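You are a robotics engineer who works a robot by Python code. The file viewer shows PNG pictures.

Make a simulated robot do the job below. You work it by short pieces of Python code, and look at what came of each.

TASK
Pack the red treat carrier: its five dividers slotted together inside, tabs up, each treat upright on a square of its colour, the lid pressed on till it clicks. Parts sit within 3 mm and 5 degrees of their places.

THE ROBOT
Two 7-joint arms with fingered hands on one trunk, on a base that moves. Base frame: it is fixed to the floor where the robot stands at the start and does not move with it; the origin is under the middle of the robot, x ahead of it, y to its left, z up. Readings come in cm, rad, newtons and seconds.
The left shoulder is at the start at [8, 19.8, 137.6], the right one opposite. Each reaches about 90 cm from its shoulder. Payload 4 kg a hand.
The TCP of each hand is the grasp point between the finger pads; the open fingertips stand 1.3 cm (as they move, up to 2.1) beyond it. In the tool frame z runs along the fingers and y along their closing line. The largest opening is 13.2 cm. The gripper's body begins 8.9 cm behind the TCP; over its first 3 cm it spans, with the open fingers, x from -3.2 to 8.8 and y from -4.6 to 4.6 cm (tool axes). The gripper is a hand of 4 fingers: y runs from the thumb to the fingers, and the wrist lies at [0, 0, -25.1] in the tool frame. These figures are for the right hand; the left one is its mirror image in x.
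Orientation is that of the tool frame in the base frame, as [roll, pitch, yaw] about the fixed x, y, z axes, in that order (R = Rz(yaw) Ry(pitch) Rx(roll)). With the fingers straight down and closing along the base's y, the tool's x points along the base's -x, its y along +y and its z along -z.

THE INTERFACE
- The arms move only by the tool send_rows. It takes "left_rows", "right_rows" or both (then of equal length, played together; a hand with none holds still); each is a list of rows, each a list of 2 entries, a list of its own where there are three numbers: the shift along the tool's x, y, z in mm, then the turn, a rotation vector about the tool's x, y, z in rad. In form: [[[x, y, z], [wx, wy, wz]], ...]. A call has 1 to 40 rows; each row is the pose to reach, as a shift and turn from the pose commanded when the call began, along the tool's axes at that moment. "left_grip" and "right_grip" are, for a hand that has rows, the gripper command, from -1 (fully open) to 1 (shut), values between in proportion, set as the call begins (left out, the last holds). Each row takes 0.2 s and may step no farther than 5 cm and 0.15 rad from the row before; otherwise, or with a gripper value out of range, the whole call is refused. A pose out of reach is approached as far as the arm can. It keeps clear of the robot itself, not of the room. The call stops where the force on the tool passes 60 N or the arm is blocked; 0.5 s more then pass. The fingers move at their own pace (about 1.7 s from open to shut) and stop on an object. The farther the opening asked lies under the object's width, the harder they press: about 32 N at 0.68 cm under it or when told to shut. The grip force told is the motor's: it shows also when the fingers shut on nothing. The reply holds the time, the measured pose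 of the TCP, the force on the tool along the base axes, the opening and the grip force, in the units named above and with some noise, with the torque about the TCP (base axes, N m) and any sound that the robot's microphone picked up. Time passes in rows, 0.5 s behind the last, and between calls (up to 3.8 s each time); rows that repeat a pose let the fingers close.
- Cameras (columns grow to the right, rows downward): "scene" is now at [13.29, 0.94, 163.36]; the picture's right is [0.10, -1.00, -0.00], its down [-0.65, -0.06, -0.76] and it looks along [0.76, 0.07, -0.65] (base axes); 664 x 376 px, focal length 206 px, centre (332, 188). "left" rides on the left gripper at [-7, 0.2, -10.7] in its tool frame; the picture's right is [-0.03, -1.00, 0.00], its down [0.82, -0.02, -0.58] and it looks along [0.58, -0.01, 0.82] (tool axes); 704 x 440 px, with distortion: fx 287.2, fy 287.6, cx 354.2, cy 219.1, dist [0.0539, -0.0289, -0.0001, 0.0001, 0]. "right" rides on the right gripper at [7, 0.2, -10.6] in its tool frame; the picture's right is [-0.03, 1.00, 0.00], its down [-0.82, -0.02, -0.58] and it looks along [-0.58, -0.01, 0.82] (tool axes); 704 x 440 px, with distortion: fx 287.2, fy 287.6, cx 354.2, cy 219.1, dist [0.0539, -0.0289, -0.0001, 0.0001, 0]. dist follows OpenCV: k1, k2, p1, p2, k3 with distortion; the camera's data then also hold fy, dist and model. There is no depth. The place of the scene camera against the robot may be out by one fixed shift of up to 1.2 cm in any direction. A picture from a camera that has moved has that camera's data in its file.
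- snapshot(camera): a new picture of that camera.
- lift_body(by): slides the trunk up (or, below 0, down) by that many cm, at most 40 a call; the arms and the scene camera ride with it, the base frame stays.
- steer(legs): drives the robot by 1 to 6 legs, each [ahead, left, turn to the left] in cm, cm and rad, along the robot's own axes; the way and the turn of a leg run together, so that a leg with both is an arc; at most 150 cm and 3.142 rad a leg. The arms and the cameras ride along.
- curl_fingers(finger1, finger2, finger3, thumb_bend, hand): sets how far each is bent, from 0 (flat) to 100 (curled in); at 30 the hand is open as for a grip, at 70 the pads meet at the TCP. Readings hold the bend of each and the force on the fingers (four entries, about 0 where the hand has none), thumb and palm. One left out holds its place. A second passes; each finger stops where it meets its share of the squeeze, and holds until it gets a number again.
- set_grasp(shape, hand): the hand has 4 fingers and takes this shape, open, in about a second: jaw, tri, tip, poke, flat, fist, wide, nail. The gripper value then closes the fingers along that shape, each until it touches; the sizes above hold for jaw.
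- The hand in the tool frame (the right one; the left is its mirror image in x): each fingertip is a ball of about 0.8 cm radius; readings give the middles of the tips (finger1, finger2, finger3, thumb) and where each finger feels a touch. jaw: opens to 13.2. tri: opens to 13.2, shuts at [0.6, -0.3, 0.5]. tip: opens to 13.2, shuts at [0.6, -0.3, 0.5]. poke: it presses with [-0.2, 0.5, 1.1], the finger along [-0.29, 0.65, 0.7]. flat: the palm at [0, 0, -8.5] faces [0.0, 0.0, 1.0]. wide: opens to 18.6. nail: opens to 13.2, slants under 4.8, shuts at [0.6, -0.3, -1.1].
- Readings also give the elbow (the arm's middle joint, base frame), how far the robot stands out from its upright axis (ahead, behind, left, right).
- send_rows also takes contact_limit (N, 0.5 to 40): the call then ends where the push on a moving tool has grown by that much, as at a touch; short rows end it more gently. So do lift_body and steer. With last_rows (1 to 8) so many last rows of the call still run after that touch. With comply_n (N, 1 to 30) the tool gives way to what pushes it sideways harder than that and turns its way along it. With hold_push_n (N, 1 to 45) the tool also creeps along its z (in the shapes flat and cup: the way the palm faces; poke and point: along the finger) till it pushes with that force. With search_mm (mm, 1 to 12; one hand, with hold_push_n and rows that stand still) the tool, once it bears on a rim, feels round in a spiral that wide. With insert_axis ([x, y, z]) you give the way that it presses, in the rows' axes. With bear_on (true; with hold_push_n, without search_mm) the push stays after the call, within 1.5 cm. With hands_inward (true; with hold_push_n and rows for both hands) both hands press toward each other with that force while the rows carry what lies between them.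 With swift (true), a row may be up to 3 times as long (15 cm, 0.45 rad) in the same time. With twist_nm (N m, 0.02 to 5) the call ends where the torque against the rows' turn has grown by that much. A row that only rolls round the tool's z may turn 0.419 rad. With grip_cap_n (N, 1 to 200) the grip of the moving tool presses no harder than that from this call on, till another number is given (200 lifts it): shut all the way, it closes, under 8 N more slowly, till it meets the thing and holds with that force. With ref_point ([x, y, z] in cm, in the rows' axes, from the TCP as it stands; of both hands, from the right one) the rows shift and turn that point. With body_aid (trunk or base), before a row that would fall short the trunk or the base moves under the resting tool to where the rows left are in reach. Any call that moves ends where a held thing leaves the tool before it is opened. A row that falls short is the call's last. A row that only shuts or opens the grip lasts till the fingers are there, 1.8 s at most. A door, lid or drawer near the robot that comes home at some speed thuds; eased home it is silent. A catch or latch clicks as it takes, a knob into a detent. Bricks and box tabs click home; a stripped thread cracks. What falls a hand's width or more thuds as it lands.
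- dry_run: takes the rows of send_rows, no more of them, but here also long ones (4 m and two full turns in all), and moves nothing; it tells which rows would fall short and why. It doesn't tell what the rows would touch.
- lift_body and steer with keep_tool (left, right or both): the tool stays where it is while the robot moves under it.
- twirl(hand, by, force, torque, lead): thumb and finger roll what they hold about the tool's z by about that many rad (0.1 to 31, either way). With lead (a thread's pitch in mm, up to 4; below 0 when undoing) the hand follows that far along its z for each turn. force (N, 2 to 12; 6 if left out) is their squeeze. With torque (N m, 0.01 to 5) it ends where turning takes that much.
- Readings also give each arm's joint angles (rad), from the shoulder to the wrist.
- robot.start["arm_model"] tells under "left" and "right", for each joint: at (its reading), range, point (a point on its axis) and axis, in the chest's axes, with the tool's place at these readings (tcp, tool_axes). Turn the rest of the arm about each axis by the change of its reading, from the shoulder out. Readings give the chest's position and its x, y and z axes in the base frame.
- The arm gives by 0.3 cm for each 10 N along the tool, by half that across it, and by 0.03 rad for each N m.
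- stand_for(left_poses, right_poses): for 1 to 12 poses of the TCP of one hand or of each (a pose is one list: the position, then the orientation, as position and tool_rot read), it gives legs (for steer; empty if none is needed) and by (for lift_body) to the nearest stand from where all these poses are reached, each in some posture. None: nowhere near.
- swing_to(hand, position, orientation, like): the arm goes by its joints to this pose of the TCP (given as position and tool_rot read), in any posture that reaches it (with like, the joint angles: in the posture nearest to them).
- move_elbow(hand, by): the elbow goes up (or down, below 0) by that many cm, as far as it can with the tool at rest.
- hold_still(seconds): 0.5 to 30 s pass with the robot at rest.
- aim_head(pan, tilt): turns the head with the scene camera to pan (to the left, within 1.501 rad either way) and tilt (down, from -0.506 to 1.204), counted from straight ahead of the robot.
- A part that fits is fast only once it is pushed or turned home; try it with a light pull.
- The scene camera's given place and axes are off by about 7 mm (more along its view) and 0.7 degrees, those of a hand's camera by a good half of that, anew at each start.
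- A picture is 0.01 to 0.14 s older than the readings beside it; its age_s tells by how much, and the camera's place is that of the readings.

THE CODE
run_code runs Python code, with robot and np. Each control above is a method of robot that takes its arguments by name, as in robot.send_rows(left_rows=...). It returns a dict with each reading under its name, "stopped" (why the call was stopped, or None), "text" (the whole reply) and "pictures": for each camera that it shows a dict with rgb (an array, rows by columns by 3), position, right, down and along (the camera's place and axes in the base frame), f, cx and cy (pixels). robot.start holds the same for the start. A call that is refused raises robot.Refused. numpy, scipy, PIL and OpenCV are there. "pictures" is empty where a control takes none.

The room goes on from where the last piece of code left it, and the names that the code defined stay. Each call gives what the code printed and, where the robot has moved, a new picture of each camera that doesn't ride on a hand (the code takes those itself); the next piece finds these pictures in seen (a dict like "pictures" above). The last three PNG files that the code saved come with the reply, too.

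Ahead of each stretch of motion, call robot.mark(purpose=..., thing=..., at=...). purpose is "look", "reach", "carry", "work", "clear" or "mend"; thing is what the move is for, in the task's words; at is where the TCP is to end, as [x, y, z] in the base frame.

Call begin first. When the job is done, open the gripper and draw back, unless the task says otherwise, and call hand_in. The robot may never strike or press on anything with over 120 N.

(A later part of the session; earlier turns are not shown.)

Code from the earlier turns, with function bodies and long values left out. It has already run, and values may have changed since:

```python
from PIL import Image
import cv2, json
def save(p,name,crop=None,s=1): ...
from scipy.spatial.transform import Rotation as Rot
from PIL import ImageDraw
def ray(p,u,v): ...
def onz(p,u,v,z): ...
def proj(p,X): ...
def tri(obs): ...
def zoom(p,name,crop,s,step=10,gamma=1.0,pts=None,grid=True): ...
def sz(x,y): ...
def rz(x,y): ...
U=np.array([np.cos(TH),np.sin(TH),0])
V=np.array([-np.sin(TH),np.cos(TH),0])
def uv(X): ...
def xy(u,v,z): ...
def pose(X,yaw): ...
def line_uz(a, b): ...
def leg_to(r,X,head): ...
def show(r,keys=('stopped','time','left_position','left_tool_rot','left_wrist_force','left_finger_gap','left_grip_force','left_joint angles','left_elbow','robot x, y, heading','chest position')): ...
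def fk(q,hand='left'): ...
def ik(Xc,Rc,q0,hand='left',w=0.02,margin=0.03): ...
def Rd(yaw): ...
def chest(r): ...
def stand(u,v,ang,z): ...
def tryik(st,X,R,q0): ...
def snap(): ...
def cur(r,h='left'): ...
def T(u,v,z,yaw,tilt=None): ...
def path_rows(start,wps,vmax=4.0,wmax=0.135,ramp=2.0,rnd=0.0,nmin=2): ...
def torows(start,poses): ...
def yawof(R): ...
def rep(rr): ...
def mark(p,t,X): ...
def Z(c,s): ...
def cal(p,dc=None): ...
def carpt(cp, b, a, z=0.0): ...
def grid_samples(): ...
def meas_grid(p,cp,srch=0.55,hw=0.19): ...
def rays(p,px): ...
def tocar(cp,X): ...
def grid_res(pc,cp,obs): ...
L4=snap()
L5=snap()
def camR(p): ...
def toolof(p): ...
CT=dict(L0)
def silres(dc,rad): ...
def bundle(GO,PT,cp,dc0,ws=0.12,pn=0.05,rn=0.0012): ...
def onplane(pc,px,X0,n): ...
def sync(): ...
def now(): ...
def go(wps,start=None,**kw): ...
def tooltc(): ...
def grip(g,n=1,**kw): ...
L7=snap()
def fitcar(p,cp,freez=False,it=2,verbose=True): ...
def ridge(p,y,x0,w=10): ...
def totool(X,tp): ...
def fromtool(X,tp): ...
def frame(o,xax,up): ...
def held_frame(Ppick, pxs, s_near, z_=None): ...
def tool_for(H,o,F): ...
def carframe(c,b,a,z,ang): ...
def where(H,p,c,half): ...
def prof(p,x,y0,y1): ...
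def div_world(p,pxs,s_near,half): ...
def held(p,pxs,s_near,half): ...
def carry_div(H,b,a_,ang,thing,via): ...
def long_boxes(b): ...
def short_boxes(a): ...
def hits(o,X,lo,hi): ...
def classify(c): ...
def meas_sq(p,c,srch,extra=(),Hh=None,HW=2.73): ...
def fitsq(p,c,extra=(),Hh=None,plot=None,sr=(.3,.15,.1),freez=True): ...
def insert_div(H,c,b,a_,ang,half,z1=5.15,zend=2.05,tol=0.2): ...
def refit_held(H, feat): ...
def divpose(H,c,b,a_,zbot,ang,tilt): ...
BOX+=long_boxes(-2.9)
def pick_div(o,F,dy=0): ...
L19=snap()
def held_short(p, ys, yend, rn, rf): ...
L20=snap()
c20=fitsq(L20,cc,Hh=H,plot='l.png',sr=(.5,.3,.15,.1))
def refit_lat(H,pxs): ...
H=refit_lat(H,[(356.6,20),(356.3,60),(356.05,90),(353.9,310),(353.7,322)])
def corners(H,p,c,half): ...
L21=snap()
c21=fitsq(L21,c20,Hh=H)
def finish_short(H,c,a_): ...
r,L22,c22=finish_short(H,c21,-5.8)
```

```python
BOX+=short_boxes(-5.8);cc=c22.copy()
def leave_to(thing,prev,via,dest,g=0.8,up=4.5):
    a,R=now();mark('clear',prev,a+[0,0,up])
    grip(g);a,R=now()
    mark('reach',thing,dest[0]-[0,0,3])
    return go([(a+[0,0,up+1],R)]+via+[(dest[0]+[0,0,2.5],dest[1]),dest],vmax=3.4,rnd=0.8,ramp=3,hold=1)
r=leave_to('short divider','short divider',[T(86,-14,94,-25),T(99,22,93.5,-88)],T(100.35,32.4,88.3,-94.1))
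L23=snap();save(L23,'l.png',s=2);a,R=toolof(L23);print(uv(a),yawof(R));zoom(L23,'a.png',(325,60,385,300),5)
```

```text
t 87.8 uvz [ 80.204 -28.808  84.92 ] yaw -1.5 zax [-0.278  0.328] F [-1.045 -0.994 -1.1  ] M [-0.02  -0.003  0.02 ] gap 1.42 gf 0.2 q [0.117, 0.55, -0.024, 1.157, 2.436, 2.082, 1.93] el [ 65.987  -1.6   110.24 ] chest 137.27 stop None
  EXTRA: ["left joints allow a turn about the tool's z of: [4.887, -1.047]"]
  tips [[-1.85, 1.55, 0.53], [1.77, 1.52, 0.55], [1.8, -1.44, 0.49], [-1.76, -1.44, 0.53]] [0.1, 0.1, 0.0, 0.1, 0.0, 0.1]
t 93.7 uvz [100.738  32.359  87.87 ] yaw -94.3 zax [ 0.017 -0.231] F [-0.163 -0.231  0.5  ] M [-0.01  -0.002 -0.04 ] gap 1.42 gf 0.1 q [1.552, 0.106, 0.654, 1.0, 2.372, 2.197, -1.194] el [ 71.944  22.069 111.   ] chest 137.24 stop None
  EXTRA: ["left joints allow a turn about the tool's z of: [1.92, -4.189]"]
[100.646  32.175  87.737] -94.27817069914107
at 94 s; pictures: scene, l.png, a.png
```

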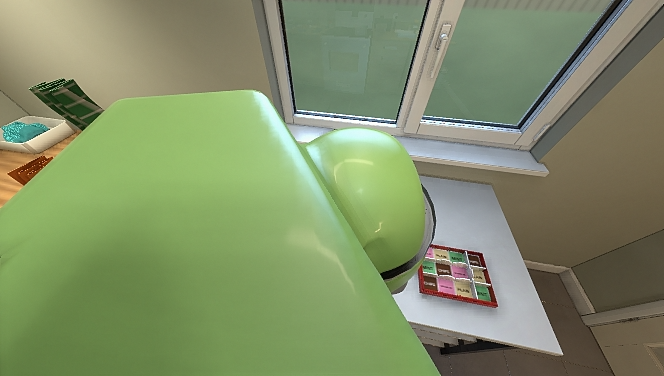

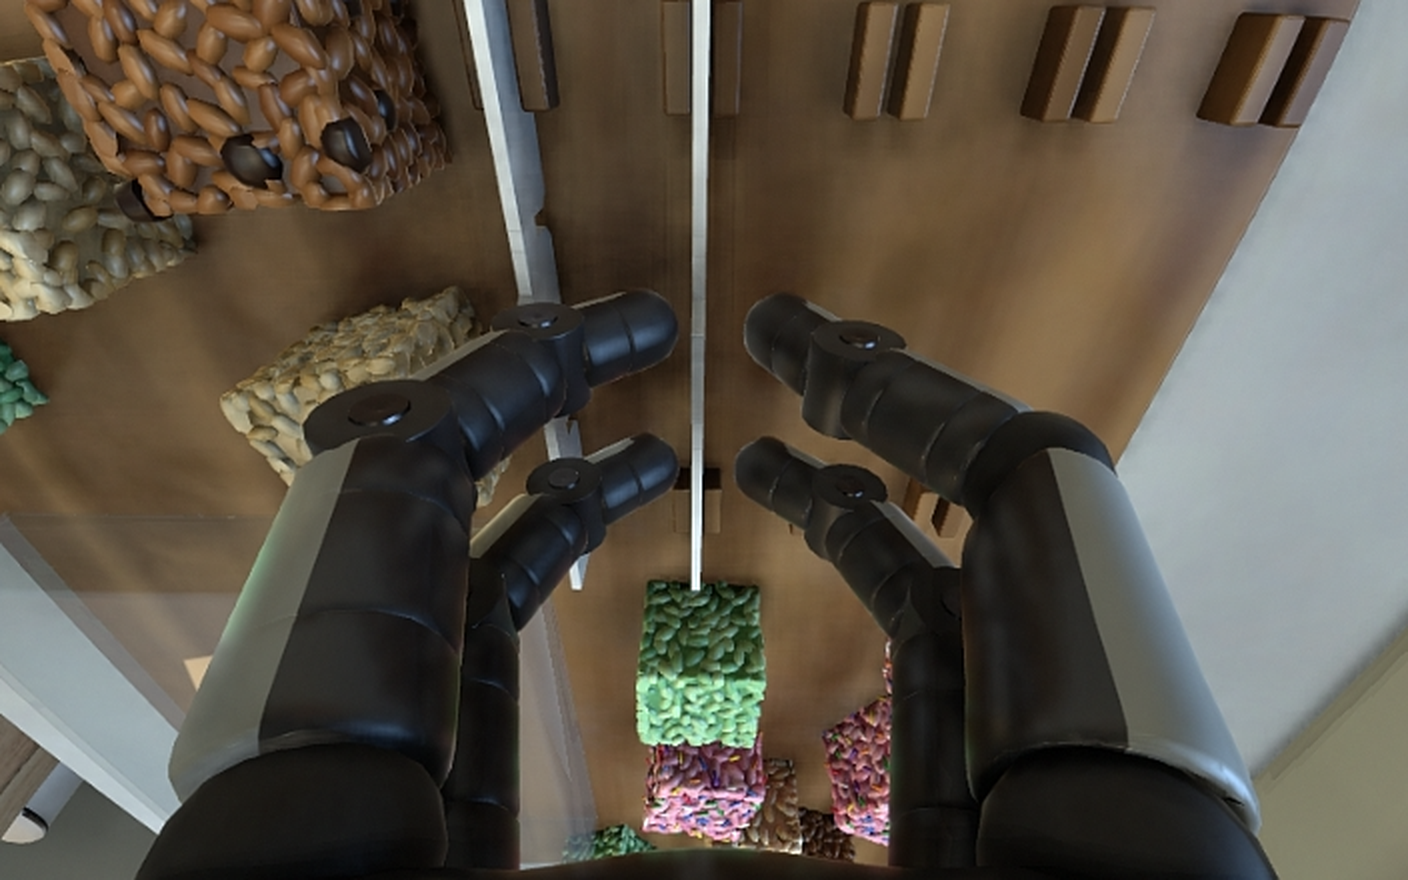

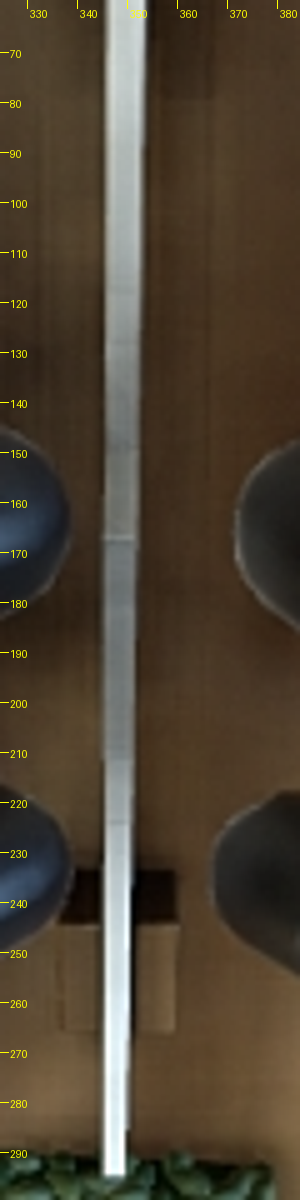

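```python
print(ridge(L23,20,351,8),ridge(L23,280,347,7),prof(L23,347,285,300))
o,F=div_world(L23,[(349.2,117.5),(349.0,127.8),(347.3,294.5)],-2.9,8.67)
r,L24=pick_div(o,F,dy=0.3);tp=toolof(L24);print(totool(o,tp));zoom(L24,'a.png',(220,100,430,340),4)
print(ridge(L24,20,356,11),ridge(L24,315,350,9),prof(L24,350,310,340))
```

```text
(np.float64(350.19604337461476), np.float64(8.133234490377333)) (np.float64(347.6083935737722), np.float64(4.439988322287434)) [(np.float64(294.8), -171), (np.float64(297.5), -29)]
divider [100.322  32.33   85.319] yaw -94.18
[100.661  32.305  85.399]
t 95.2 uvz [100.463  32.484  85.31 ] yaw -94.3 zax [-0.06 -0.34] F [-0.51   0.013  0.3  ] M [-0.018 -0.013 -0.05 ] gap 1.42 gf 0.0 q [1.557, 0.126, 0.585, 0.986, 2.428, 2.1, -1.141] el [ 71.675  21.982 110.27 ] chest 137.24 stop None
  EXTRA: ["left joints allow a turn about the tool's z of: [1.92, -4.189]"]
[ 0.027  0.118 -0.105]
(np.float64(356.28340985613715), np.float64(10.325772880318311)) (np.float64(350.2211275894539), np.float64(5.316078154425611)) [(np.float64(330.7), -162), (np.float64(335.1), -81)]
at 95 s; pictures: scene, a.png
```

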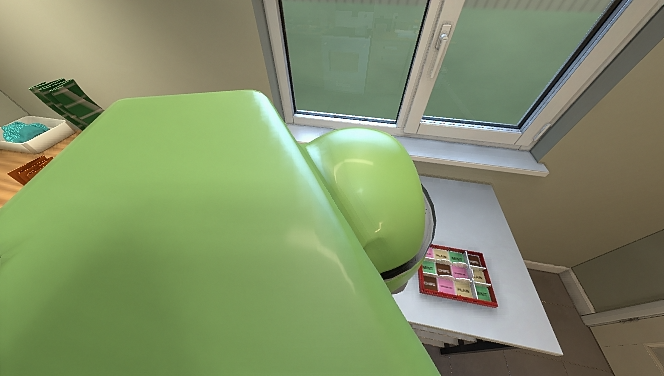

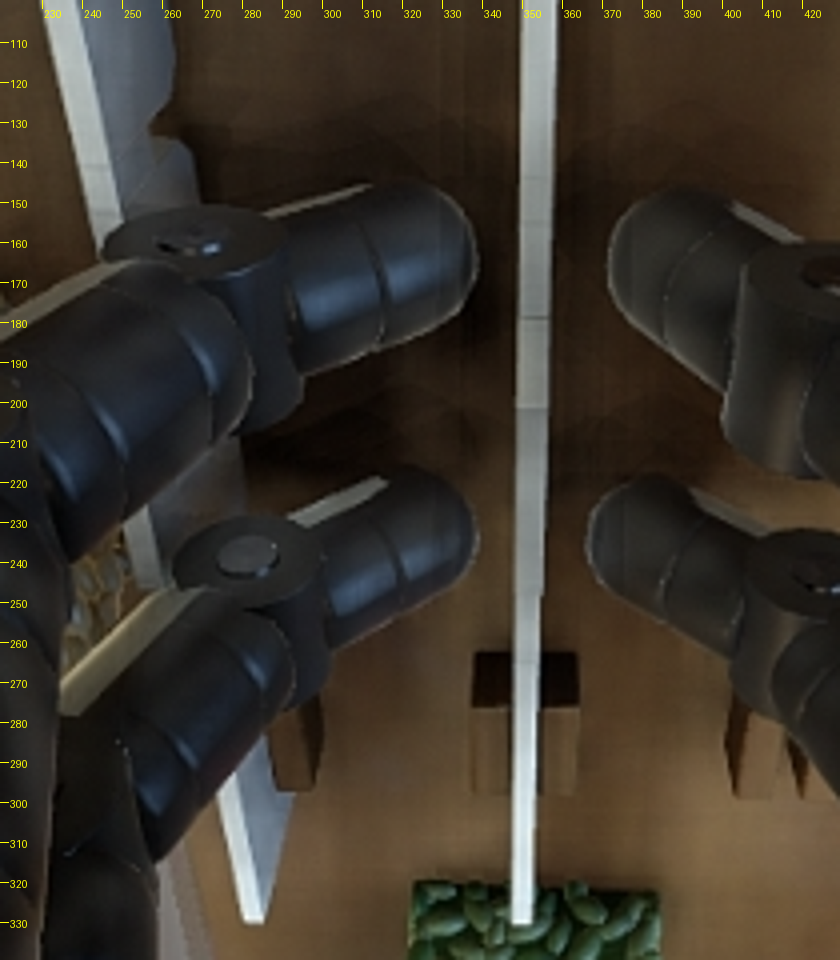

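```python
r=grip(1,grip_cap_n=15)
L25=snap();zoom(L25,'a.png',(330,110,385,340),5);print(prof(L25,355,130,260),prof(L25,351,300,345),ridge(L25,30,358,9),ridge(L25,315,350,7))
rn=(ridge(L25,30,358,9)[0],30);rf=(ridge(L25,315,350,7)[0],315);ye=min(prof(L25,int(round(rf[0])),320,340),key=lambda t:t[1])[0]
H=held_short(L25,(143.5,154.6),ye,rn,rf);print(H)
r=carry_div(H,0,0,0,'short divider',[T(99,22,95,-85),T(85,-10,94.5,-20)])
L26=snap();c26=fitsq(L26,cc,Hh=H,plot='l.png',sr=(.5,.3,.15,.1));where(H,L26,c26,8.67)
zoom(L26,'b.png',(330,110,385,340),5);print(prof(L26,355,130,260),prof(L26,353,300,345),[ridge(L26,y,356,8) for y in(20,60,90,310,322)])
```

```text
t 96.3 uvz [100.455  32.472  85.31 ] yaw -94.3 zax [ 0.008 -0.345] F [-1.427 -0.552  0.3  ] M [ 0.025 -0.026 -0.01 ] gap 0.01 gf 14.9 q [1.557, 0.126, 0.585, 0.988, 2.429, 2.1, -1.141] el [ 71.675  21.982 110.27 ] chest 137.24 stop None
  EXTRA: ["left joints allow a turn about the tool's z of: [1.92, -4.189]"]
  tips [[-1.83, 0.81, 0.52], [1.89, 0.81, 0.59], [1.84, -0.66, 0.51], [-1.84, -0.59, 0.55]] [5.2, 6.3, 5.2, 0.0, 6.0, 0.0]
[(np.float64(144.2), -1), (np.float64(155.1), 1), (np.float64(178.0), -1), (np.float64(201.6), -14), (np.float64(225.5), -9), (np.float64(230.5), -5), (np.float64(244.8), 5), (np.float64(245.4), -14), (np.float64(249.6), 5), (np.float64(257.4), -7)] [(np.float64(330.6), -155), (np.float64(334.7), -83), (np.float64(339.7), 13), (np.float64(342.5), 9)] (np.float64(354.6894363032219), np.float64(9.614562842133921)) (np.float64(351.09140787514), np.float64(5.055727878094103))
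divider [100.307  32.307  85.388] yaw -93.85
(array([ 0.037,  0.116, -0.164]), array([[ 1.   , -0.008,  0.004],
       [-0.008, -1.   , -0.002],
       [ 0.004,  0.002, -1.   ]]))
t 102.4 uvz [ 80.488 -22.79   88.43 ] yaw -1.2 zax [0.064 0.319] F [-0.064 -0.214 -0.9  ] M [0.026 0.025 0.01 ] gap 0.01 gf 15.3 q [0.178, 0.349, 0.061, 1.478, 2.215, 2.417, 1.655] el [ 64.904   3.003 107.44 ] chest 137.25 stop None
  EXTRA: ["left joints allow a turn about the tool's z of: [4.887, -1.222]"]
sq n 96 b-edges 30 mad 0.006 cp [ 80.236 -23.092  82.451] yaw -0.45 dw 0.013
held (b,a,ztop): near [-8.411  0.213  6.009] mid [0.259 0.193 5.995] far [8.929 0.173 5.98 ]
[(np.float64(143.8), -11), (np.float64(145.3), 4), (np.float64(155.6), -2), (np.float64(171.4), -14), (np.float64(174.8), -14), (np.float64(178.4), -9), (np.float64(180.5), 11), (np.float64(184.5), 7), (np.float64(190.3), -10), (np.float64(201.7), 42), (np.float64(222.5), -15), (np.float64(226.3), 17), (np.float64(228.4), -9), (np.float64(241.4), -13), (np.float64(248.3), 32), (np.float64(251.8), -11)] [(np.float64(332.6), -53)] [(np.float64(357.1982344396022), np.float64(2.098223265169281)), (np.float64(355.4852642276423), np.float64(4.47052845528458)), (np.float64(355.4513180272109), np.float64(3.694302721088434)), (np.float64(352.07556669451407), np.float64(4.739704817599545)), (np.float64(352.1453288733645), np.float64(4.761835691591159))]
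at 102 s; pictures: scene, a.png, l.png, b.png
```

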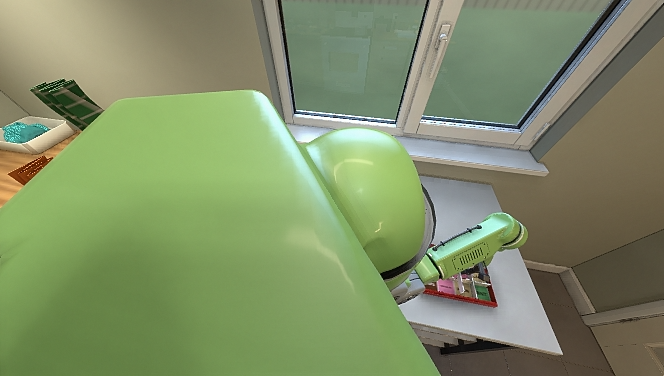

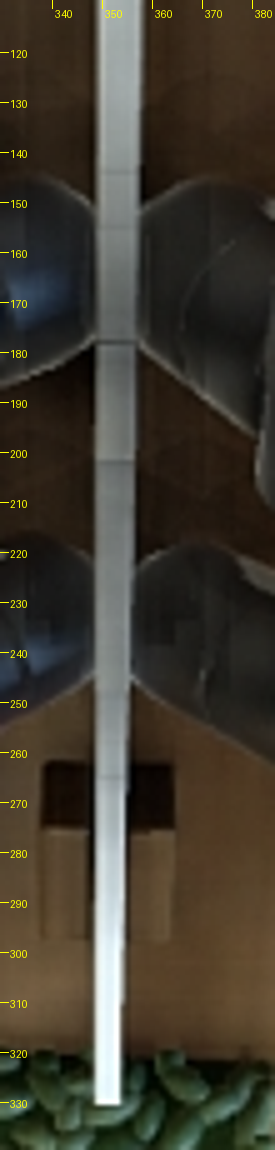

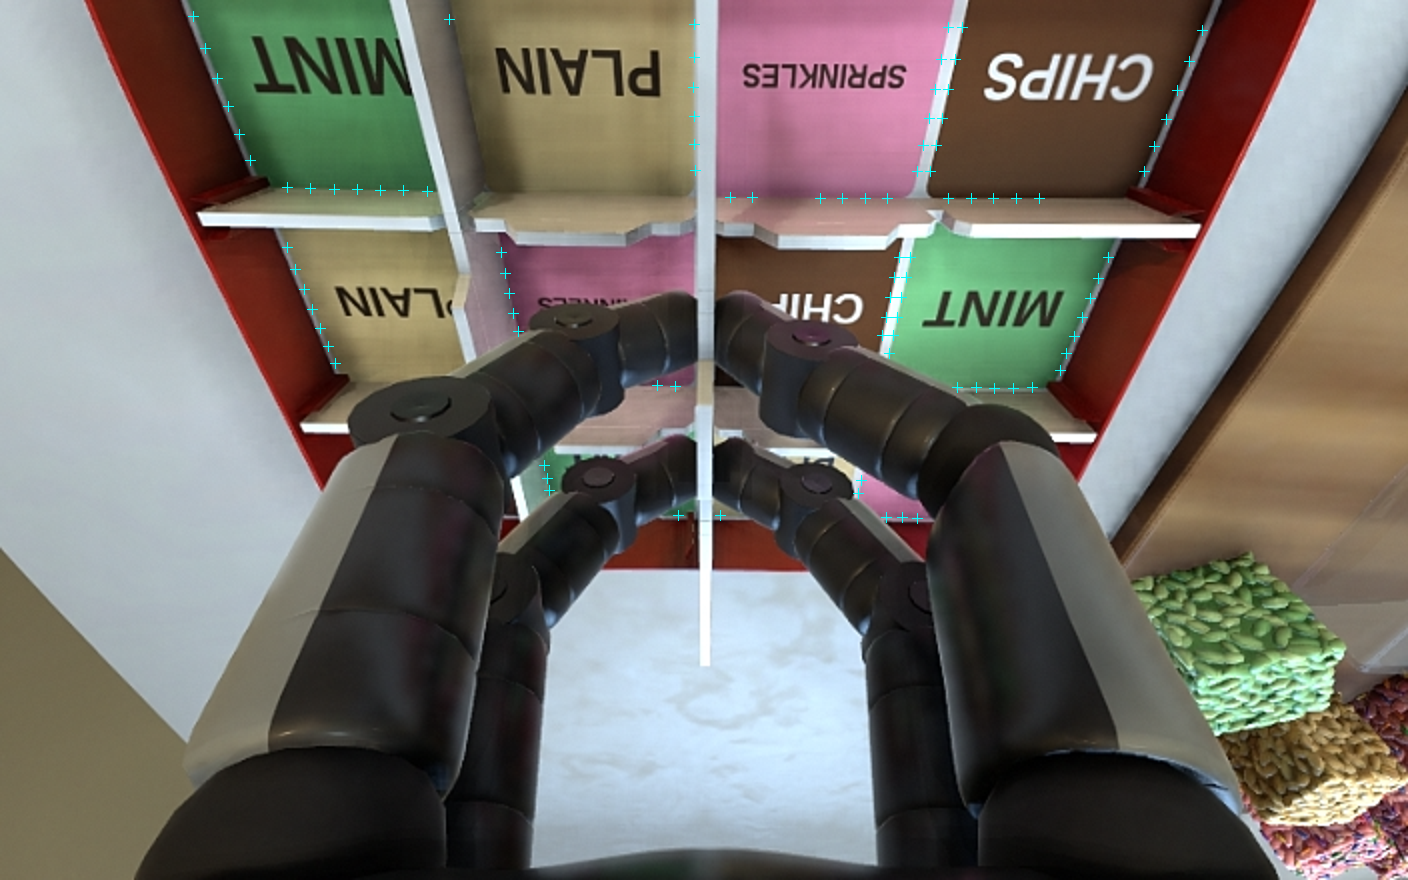

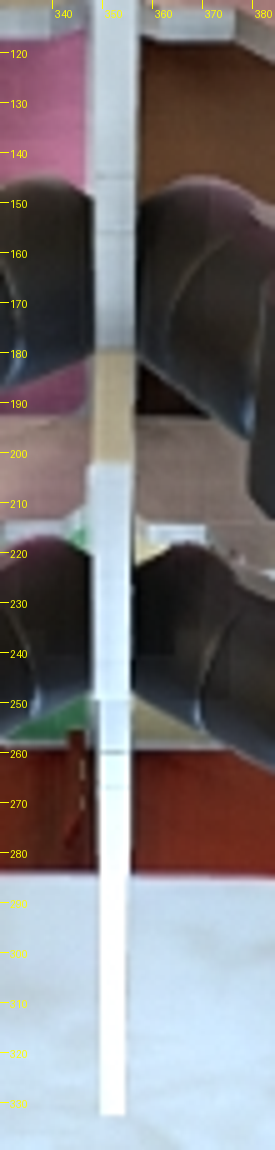

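```python
print(L26['rgb'][60,344:362].min(1),L26['rgb'][165,344:362].min(1))
H=refit_held(H,[(0,144.0,144.7,353),(0,155.0,155.8,353),(0,178.0,179.2,353),(1,201.6,201.8,352),(0,264.8,266.8,352),(0,330.6,332.6,352)])
H=refit_lat(H,[(353.2,40),(352.6,165),(352.1,310),(352.15,322)]);where(H,L26,c26,8.67)
r=go([divpose(H,c26,0.2,0,3.1,0,1.5),divpose(H,c26,0.2,0,2.6,0,2.4)],vmax=0.3,wmax=0.012,ramp=1,contact_limit=4)
L27=snap();c27=fitsq(L27,c26,Hh=H);W=corners(H,L27,c27,8.67);print(prof(L27,352,300,345))
if r['stopped'] is None and np.abs(W[:,1]).max()<0.25 and W[0,0]>-8.66:
    r,L28,c28=finish_short(H,c27,0)
else: save(L27,'l.png',s=2)
```

```text
[110 116 130 160 177 194 192 191 191 192 193 193 196 196 140 114 116 119] [ 33  31  32  25  44 166 186 177 175 170 164 169 159   9  20  33  26  29]
s [-3.098 -2.667 -1.693 -1.208  3.14   8.669] slip [ 0.033  0.029 -0.012] -0.6868800618379114 res [ 0.095  0.001 -0.355  0.481 -0.568  0.308]
lateral 0.006 yaw 0.44
held (b,a,ztop): near [-8.377  0.152  5.934] mid [0.293 0.198 6.024] far [8.962 0.244 6.113]
t 103.9 uvz [ 80.051 -23.019  87.16 ] yaw -1.5 zax [1.72  0.047] F [-0.608 -0.004 -1.1  ] M [ 0.048  0.018 -0.01 ] gap 0.01 gf 14.9 q [0.157, 0.342, 0.038, 1.478, 2.25, 2.335, 1.721] el [ 63.939   3.414 107.08 ] chest 137.25 stop None
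  EXTRA: ["left joints allow a turn about the tool's z of: [4.712, -1.222]"]
sq n 79 b-edges 29 mad 0.008 cp [ 80.237 -23.147  82.398] yaw -0.55 dw 0.015
bottom corners [-8.596 -0.031  2.271] [ 8.732 -0.042  2.911]
[(np.float64(332.4), -56)]
t 107.7 uvz [ 80.313 -23.065  84.68 ] yaw -1.4 zax [ 0.112 -0.094] F [1.217 0.008 0.1  ] M [0.024 0.035 0.02 ] gap 0.01 gf 14.2 q [0.175, 0.367, -0.005, 1.415, 2.356, 2.217, 1.791] el [ 64.606   3.489 107.19 ] chest 137.25 stop stopped in row 15 (left hand): the force on the tool changed by as much as was asked; the commanded pose now lies on the row's line, as far along as the tool got
  EXTRA: ["left joints allow a turn about the tool's z of: [4.887, -1.222]", "stopped in row 15 (left hand): the force on the tool changed by as much as was asked; the commanded pose now lies on the row's line, as far along as the tool got"]
sq n 68 b-edges 26 mad 0.009 cp [ 80.165 -23.028  82.492] yaw -0.62 dw 0.017
bottom corners [-8.555 -0.095 -0.02 ] [ 8.785 -0.06   0.085]
[(np.float64(330.6), 6), (np.float64(334.3), 68)]
at 108 s; pictures: scene, l.png
```

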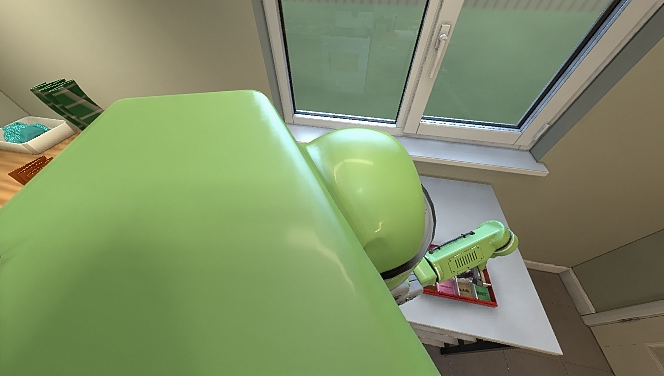

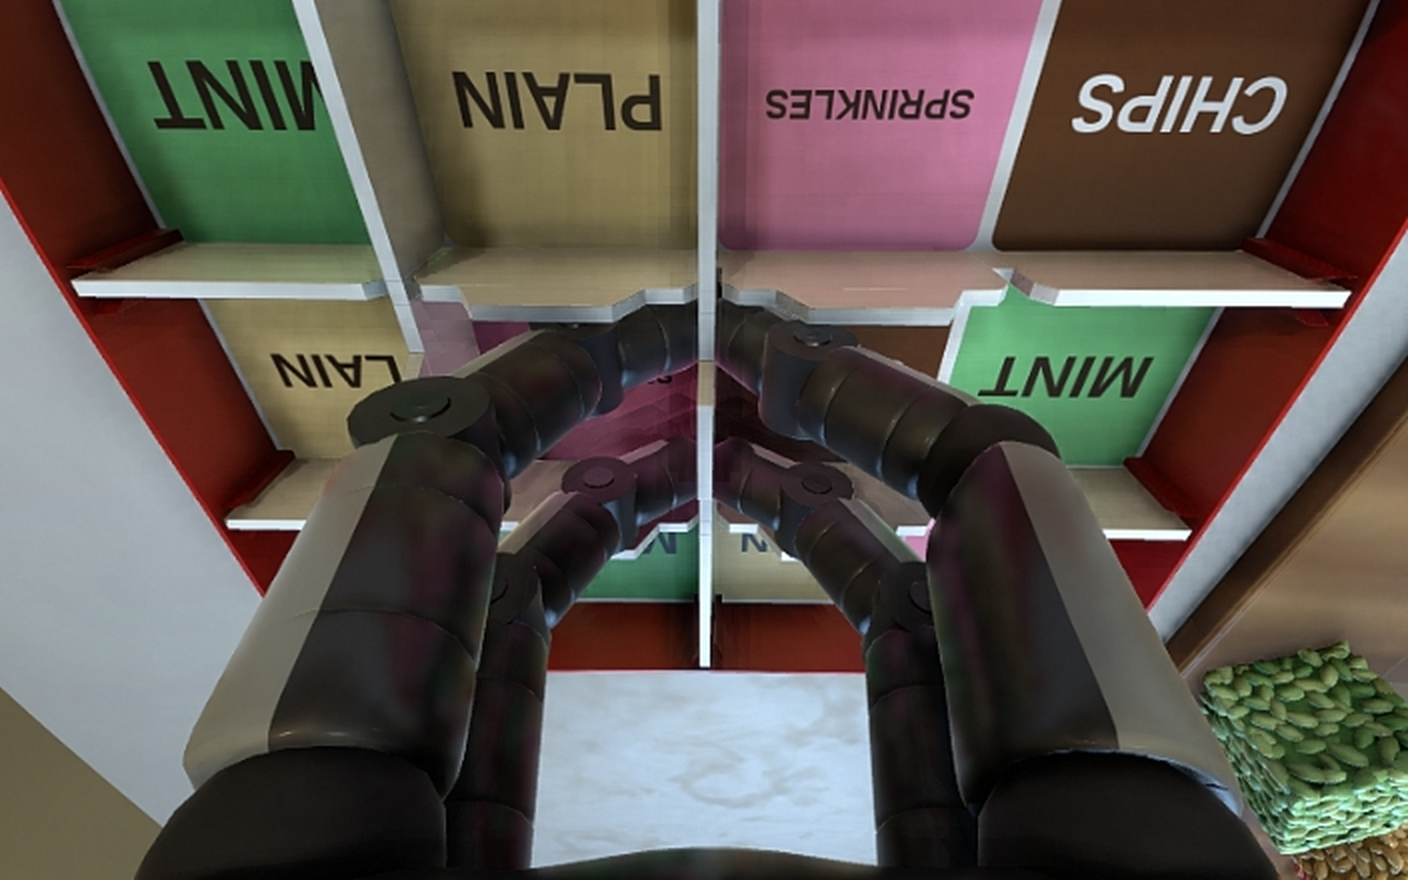

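```python
BOX+=short_boxes(0);cc=c28.copy()
def topdown(p,z,ur,vr,res=0.04):
    pc=cal(p);uu,vv=np.meshgrid(np.arange(ur[1],ur[0],-res),np.arange(vr[1],vr[0],-res),indexing='ij')
    X=uu[...,None]*U+vv[...,None]*V+[0,0,z];px=proj(pc,X.reshape(-1,3)).reshape(*uu.shape,2).astype(np.float32)
    d=(X-pc['position']);dz=d@pc['along'];bad=(dz<0.5*np.linalg.norm(d,axis=2));px[bad]=-9
    return cv2.remap(p['rgb'],px[...,0],px[...,1],cv2.INTER_CUBIC)
def tdsave(p,z,ur,vr,name,res=0.04,gamma=.75,polys=(),step=2):
    im=Image.fromarray((255*(topdown(p,z,ur,vr,res)/255.)**gamma).astype(np.uint8));d=ImageDraw.Draw(im)
    for u in range(int(np.ceil(ur[0]/step))*step,int(ur[1])+1,step):
        y=(ur[1]-u)/res;d.line([(0,y),(10,y)],fill=(255,255,0));d.text((12,y-5),'u%d'%u,fill=(255,255,0))
        for v in range(int(np.ceil(vr[0]/step))*step,int(vr[1])+1,step):
            x=(vr[1]-v)/res;d.ellipse([x-1,y-1,x+1,y+1],fill=(0,255,255))
    for v in range(int(np.ceil(vr[0]/step))*step,int(vr[1])+1,step):
        x=(vr[1]-v)/res;d.line([(x,0),(x,10)],fill=(255,255,0));d.text((x+2,10),'v%d'%v,fill=(255,255,0))
    for P in polys: d.line([((vr[1]-q[1])/res,(ur[1]-q[0])/res) for q in list(P)+[P[0]]],fill=(0,80,255),width=1)
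    if name: im.save(name)
    return im
tdsave(L5,87.0,(74,100),(20,48),'a.png',res=0.028)
tdsave(L4,87.0,(80,116),(-10,28),'b.png',res=0.035)
zoom(L4,'c.png',(0,0,300,330),3.5,step=20,gamma=1.2)
```

```text
at 108 s; pictures: a.png, b.png, c.png
```

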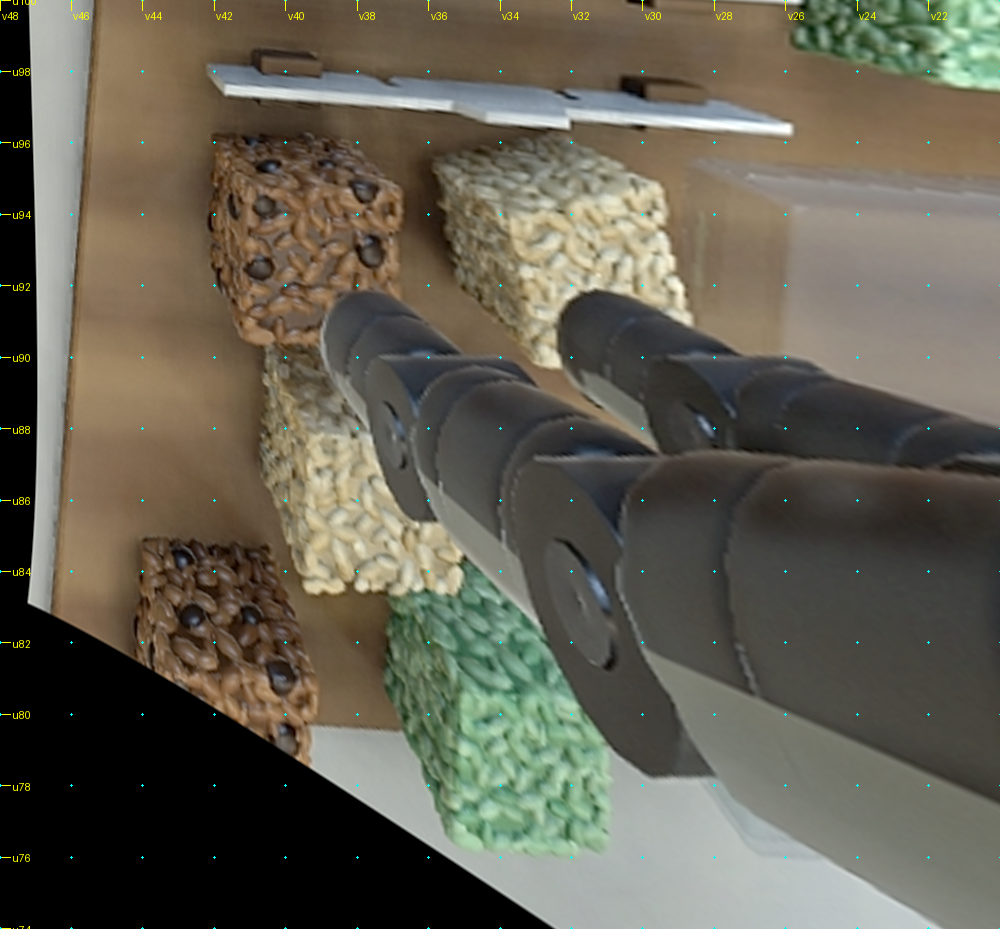

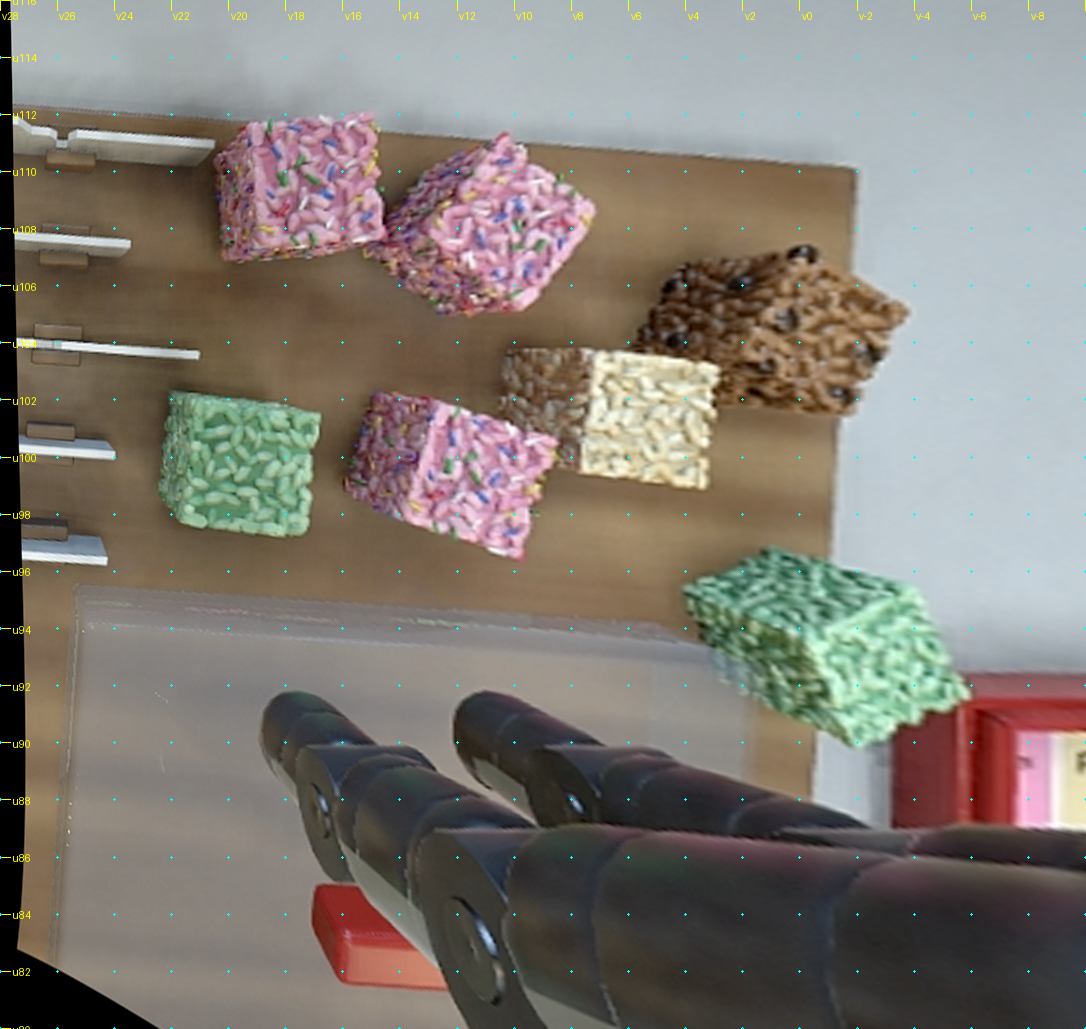

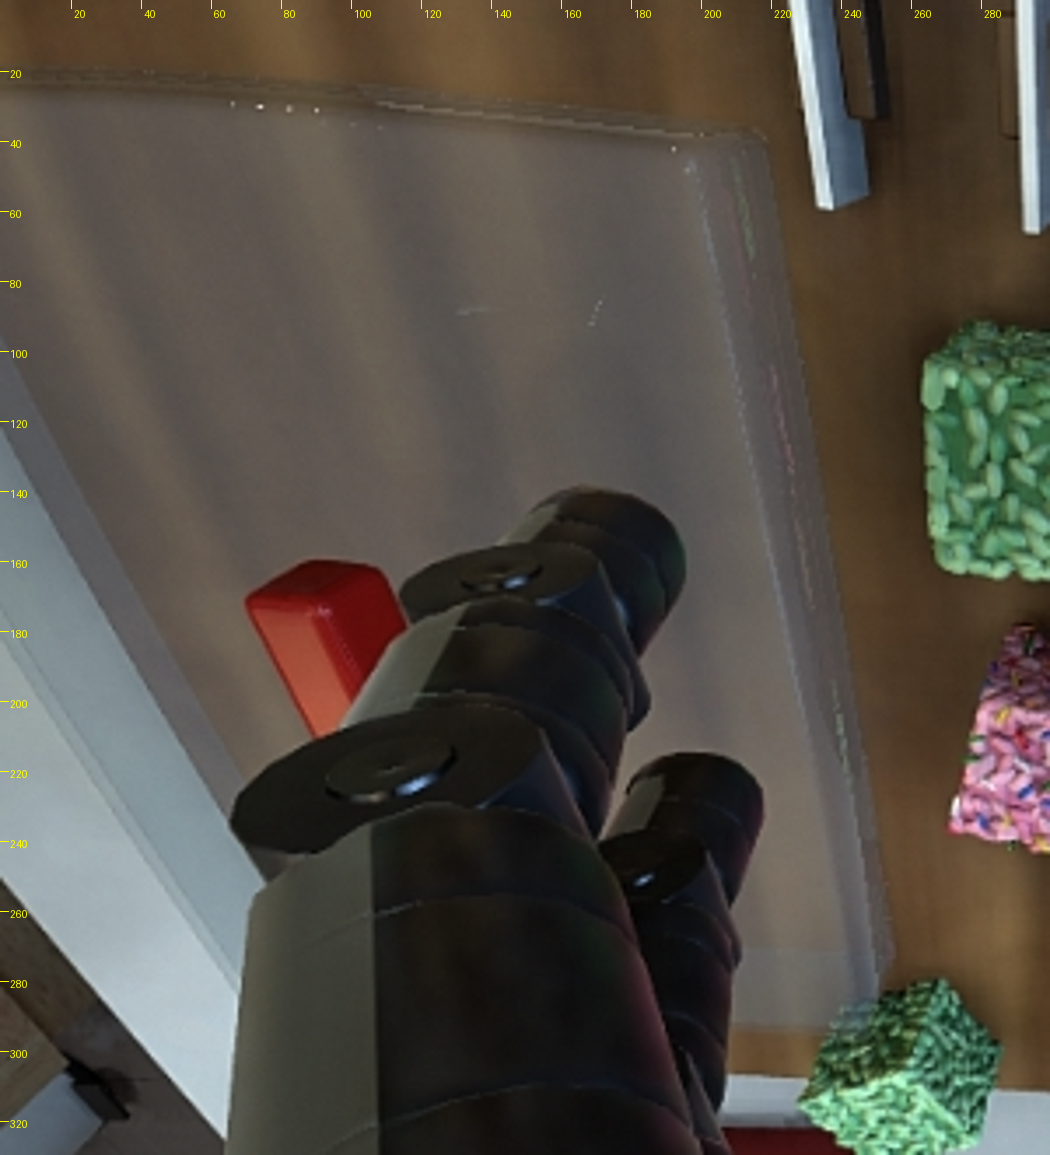

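```python
TR={'G1':[99.8,19.2,-5],'P1':[109.6,17.0,6],'P2':[108.2,10.2,-38],'P3':[99.3,11.2,-17],'N1':[101.3,5.3,-7],'C1':[104.0,-0.9,20],'G2':[92.7,-2.9,25],
'C2':[92.6,39.0,2],'N2':[92.4,31.3,13],'N3':[85.6,37.0,-3],'G3':[78.3,33.1,0],'C3':[80.5,41.5,0]}
a,R=now();mark('clear','short divider',a+[0,0,5]);r=grip(0.8)
a,R=now();r=go([(a+[0,0,3.5],R)],vmax=1.5,ramp=1,quiet=True) if False else r
mark('reach','plain treat that blocks the last divider',xy(92.4,31.3,86.9))
r=go([(a+[0,0,6],R),T(84,-10,94,3)],vmax=3.0,rnd=0.7,ramp=2)
L29=snap();save(L29,'a.png',s=2)
r=go([T(90,24,93.5,11),T(92.4,31.3,92.5,13),T(92.4,31.3,90.5,13)],vmax=3.4,rnd=0.8,ramp=2.5,hold=1,left_grip=0.2,grip_cap_n=6)
L30=snap();save(L30,'l.png',s=2);print(r['left_fingertips'])
```

```text
t 109.0 uvz [ 80.216 -23.092  84.63 ] yaw -1.4 zax [-0.002 -0.091] F [0.904 0.056 0.1  ] M [ 0.003 -0.02   0.02 ] gap 1.33 gf 0.0 q [0.173, 0.367, -0.007, 1.415, 2.358, 2.217, 1.792] el [ 64.33    3.502 107.18 ] chest 137.25 stop None
  EXTRA: ["left joints allow a turn about the tool's z of: [4.887, -1.222]"]
  tips [[-1.83, 1.74, 0.55], [1.81, 1.38, 0.44], [1.82, -1.31, 0.51], [-1.82, -1.4, 0.52]] [0.4, 0.1, 0.1, 0.0, 0.0, 0.0]
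t 111.2 uvz [84.014 -9.724 94.15 ] yaw 2.8 zax [-0.225 -0.102] F [ 0.514 -0.621  0.1  ] M [-0.006 -0.021 -0.05 ] gap 1.24 gf 0.0 q [0.442, -0.147, 0.693, 1.518, 1.833, 2.88, 1.073] el [ 63.658  10.409 108.38 ] chest 137.3 stop None
  EXTRA: ["left joints allow a turn about the tool's z of: [4.538, -1.92]"]
t 115.7 uvz [92.297 31.289 90.56 ] yaw 13.1 zax [0.035 0.102] F [-0.244 -0.347  0.2  ] M [-0.016 -0.023  0.01 ] gap 5.27 gf 0.1 q [1.595, -0.164, 0.688, 1.419, 2.135, 2.527, 0.405] el [ 64.674  20.157 108.03 ] chest 137.3 stop None
  EXTRA: ["left joints allow a turn about the tool's z of: [3.665, -2.793]"]
[[-1.75, 3.4, 0.51], [1.77, 3.43, 0.6], [1.84, -3.45, 0.57], [-1.78, -3.48, 0.58]]
at 116 s; pictures: scene, a.png, l.png
```

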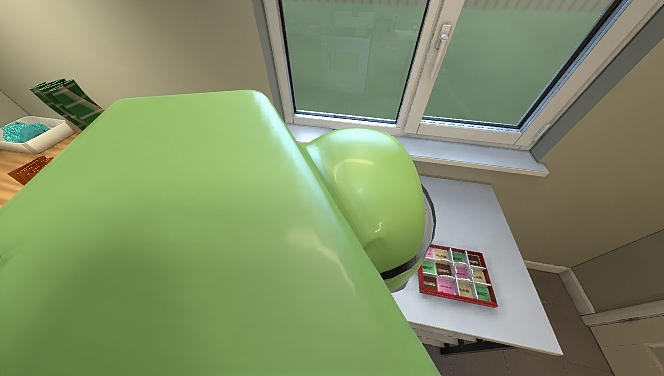

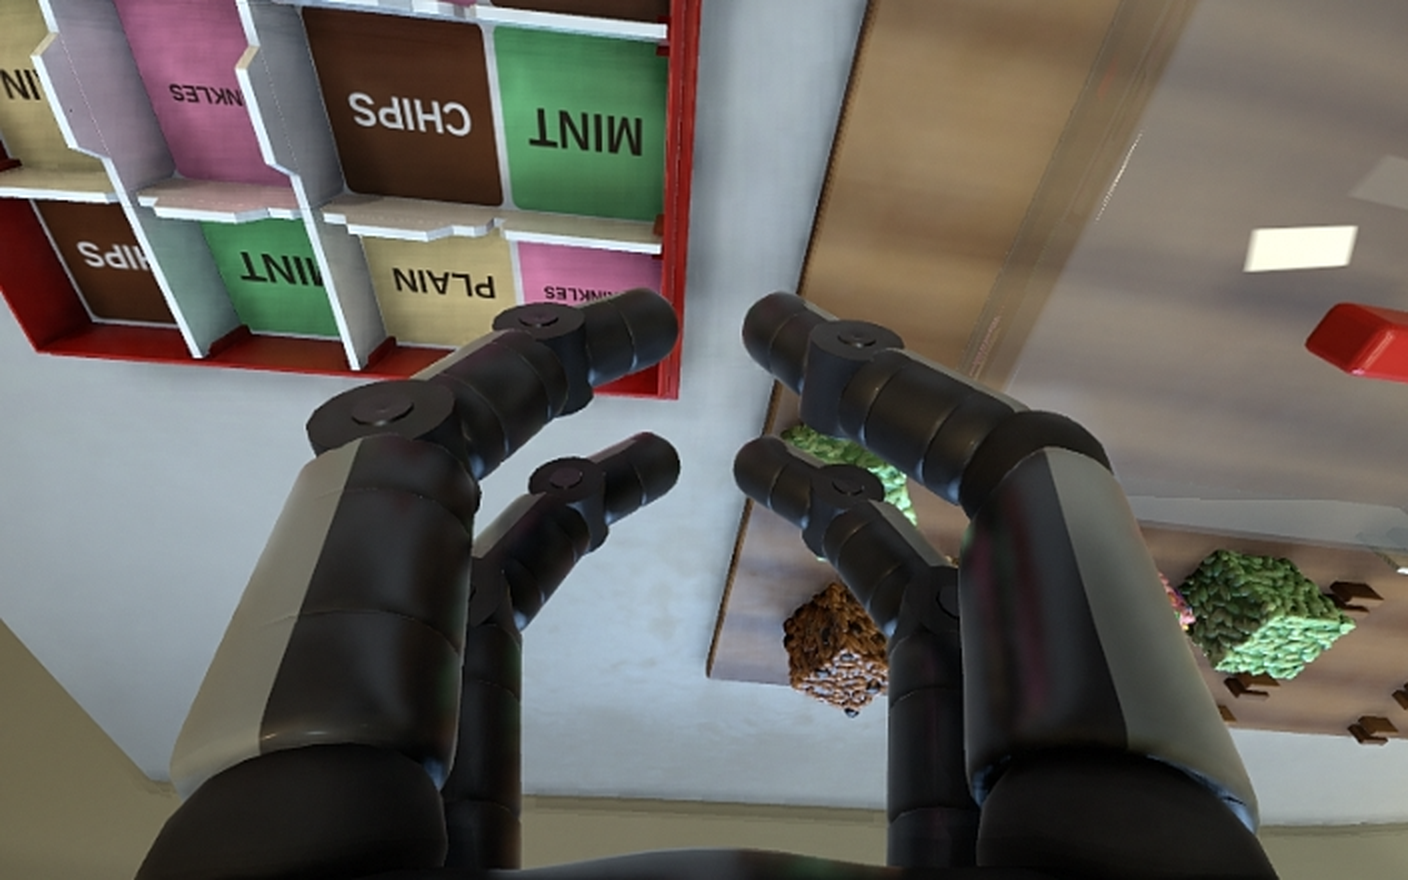

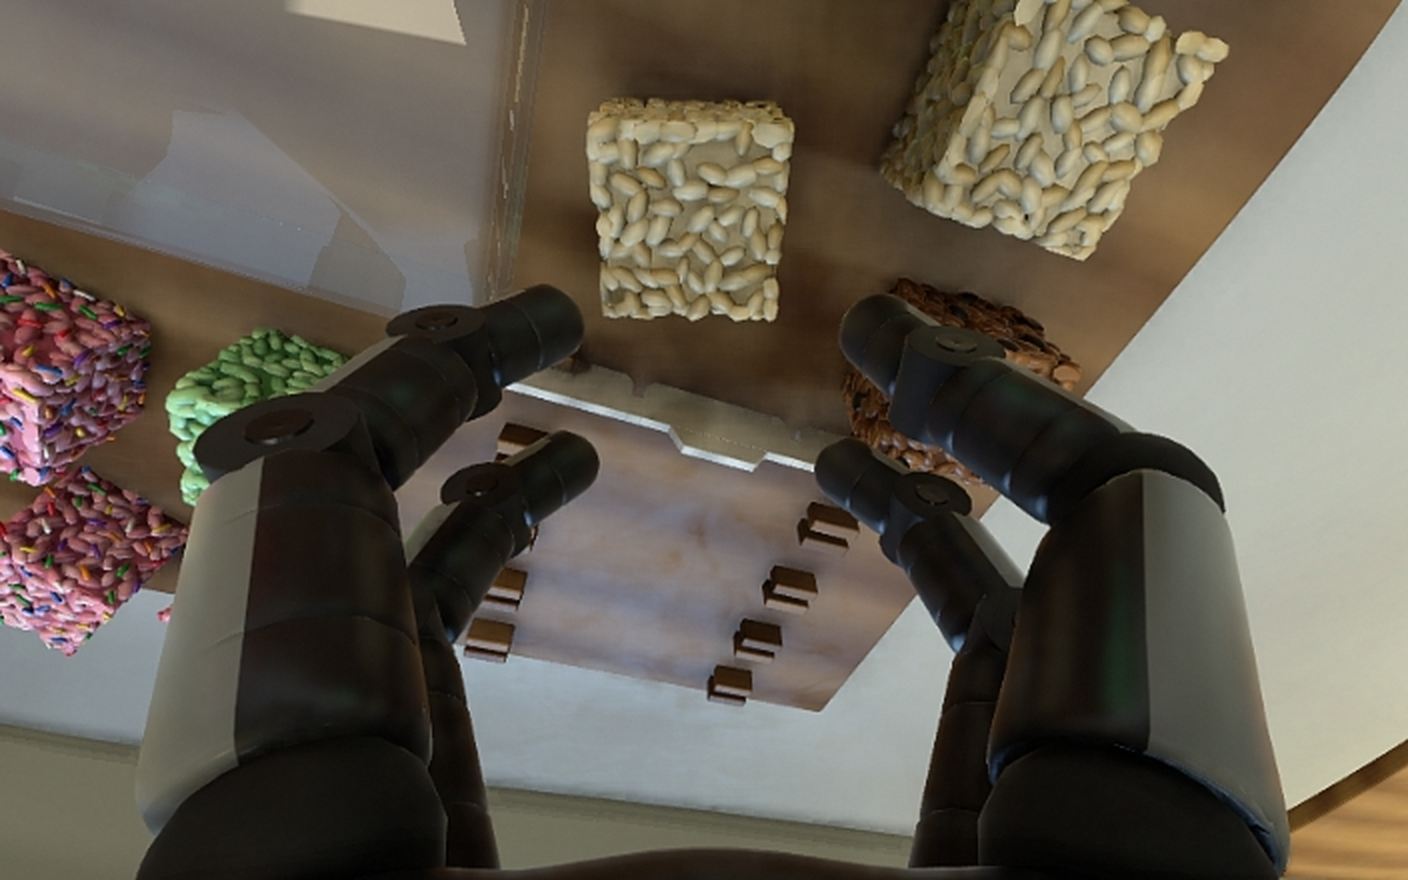

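```python
def sqpoly(t,s=4.3):
    c,s_=np.cos(np.radians(t[2])),np.sin(np.radians(t[2]));return [(t[0]+(c*x-s_*y)*s/2,t[1]+(s_*x+c*y)*s/2) for x,y in[(-1,-1),(1,-1),(1,1),(-1,1)]]
polys=[sqpoly(t) for t in TR.values()]
ims=[tdsave(p,87.0,(82,100),(20,44),None,res=0.04,polys=polys) for p in (L23,L24,L25,L30)]
W_,H_=ims[0].size;im=Image.new('RGB',(2*W_,2*H_))
for i,q in enumerate(ims): im.paste(q,((i%2)*W_,(i//2)*H_))
im.save('a.png')
```

```text
at 116 s; pictures: a.png
```

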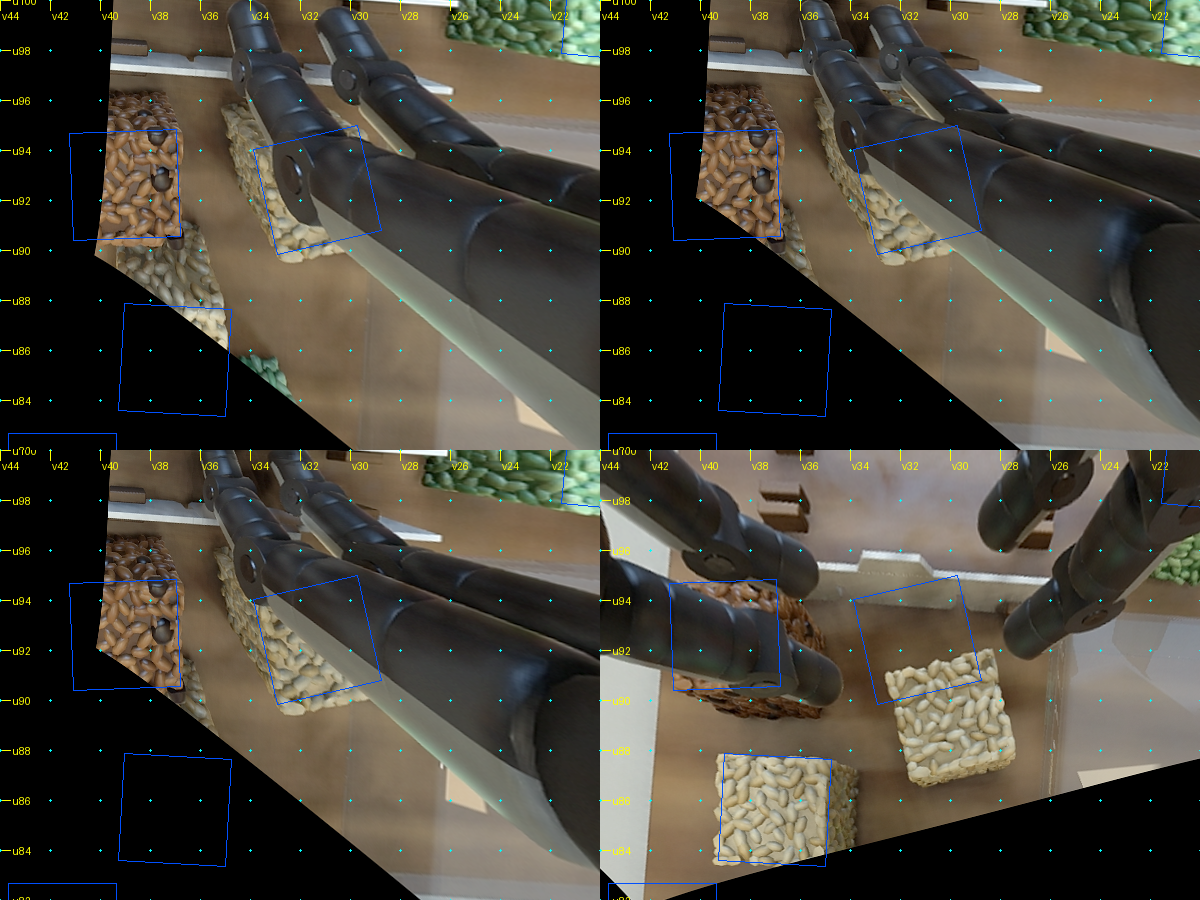

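```python
def face(p,t,z,s=5.6,n=420):
    pc=cal(p);g=np.linspace(s/2,-s/2,n);x,y=np.meshgrid(g,g,indexing='ij');c,s_=np.cos(np.radians(t[2])),np.sin(np.radians(t[2]))
    X=(t[0]+c*x-s_*y)[...,None]*U+(t[1]+s_*x+c*y)[...,None]*V+[0,0,z];px=proj(pc,X.reshape(-1,3)).reshape(n,n,2).astype(np.float32)
    return cv2.remap(p['rgb'],px[...,0],px[...,1],cv2.INTER_CUBIC)
Image.fromarray(np.hstack([face(L5,TR['N2'],87),face(L7,TR['N2'],87),face(L30,[89.4,30.0,13],87)])).save('a.png')
```

```text
at 116 s; pictures: a.png
```

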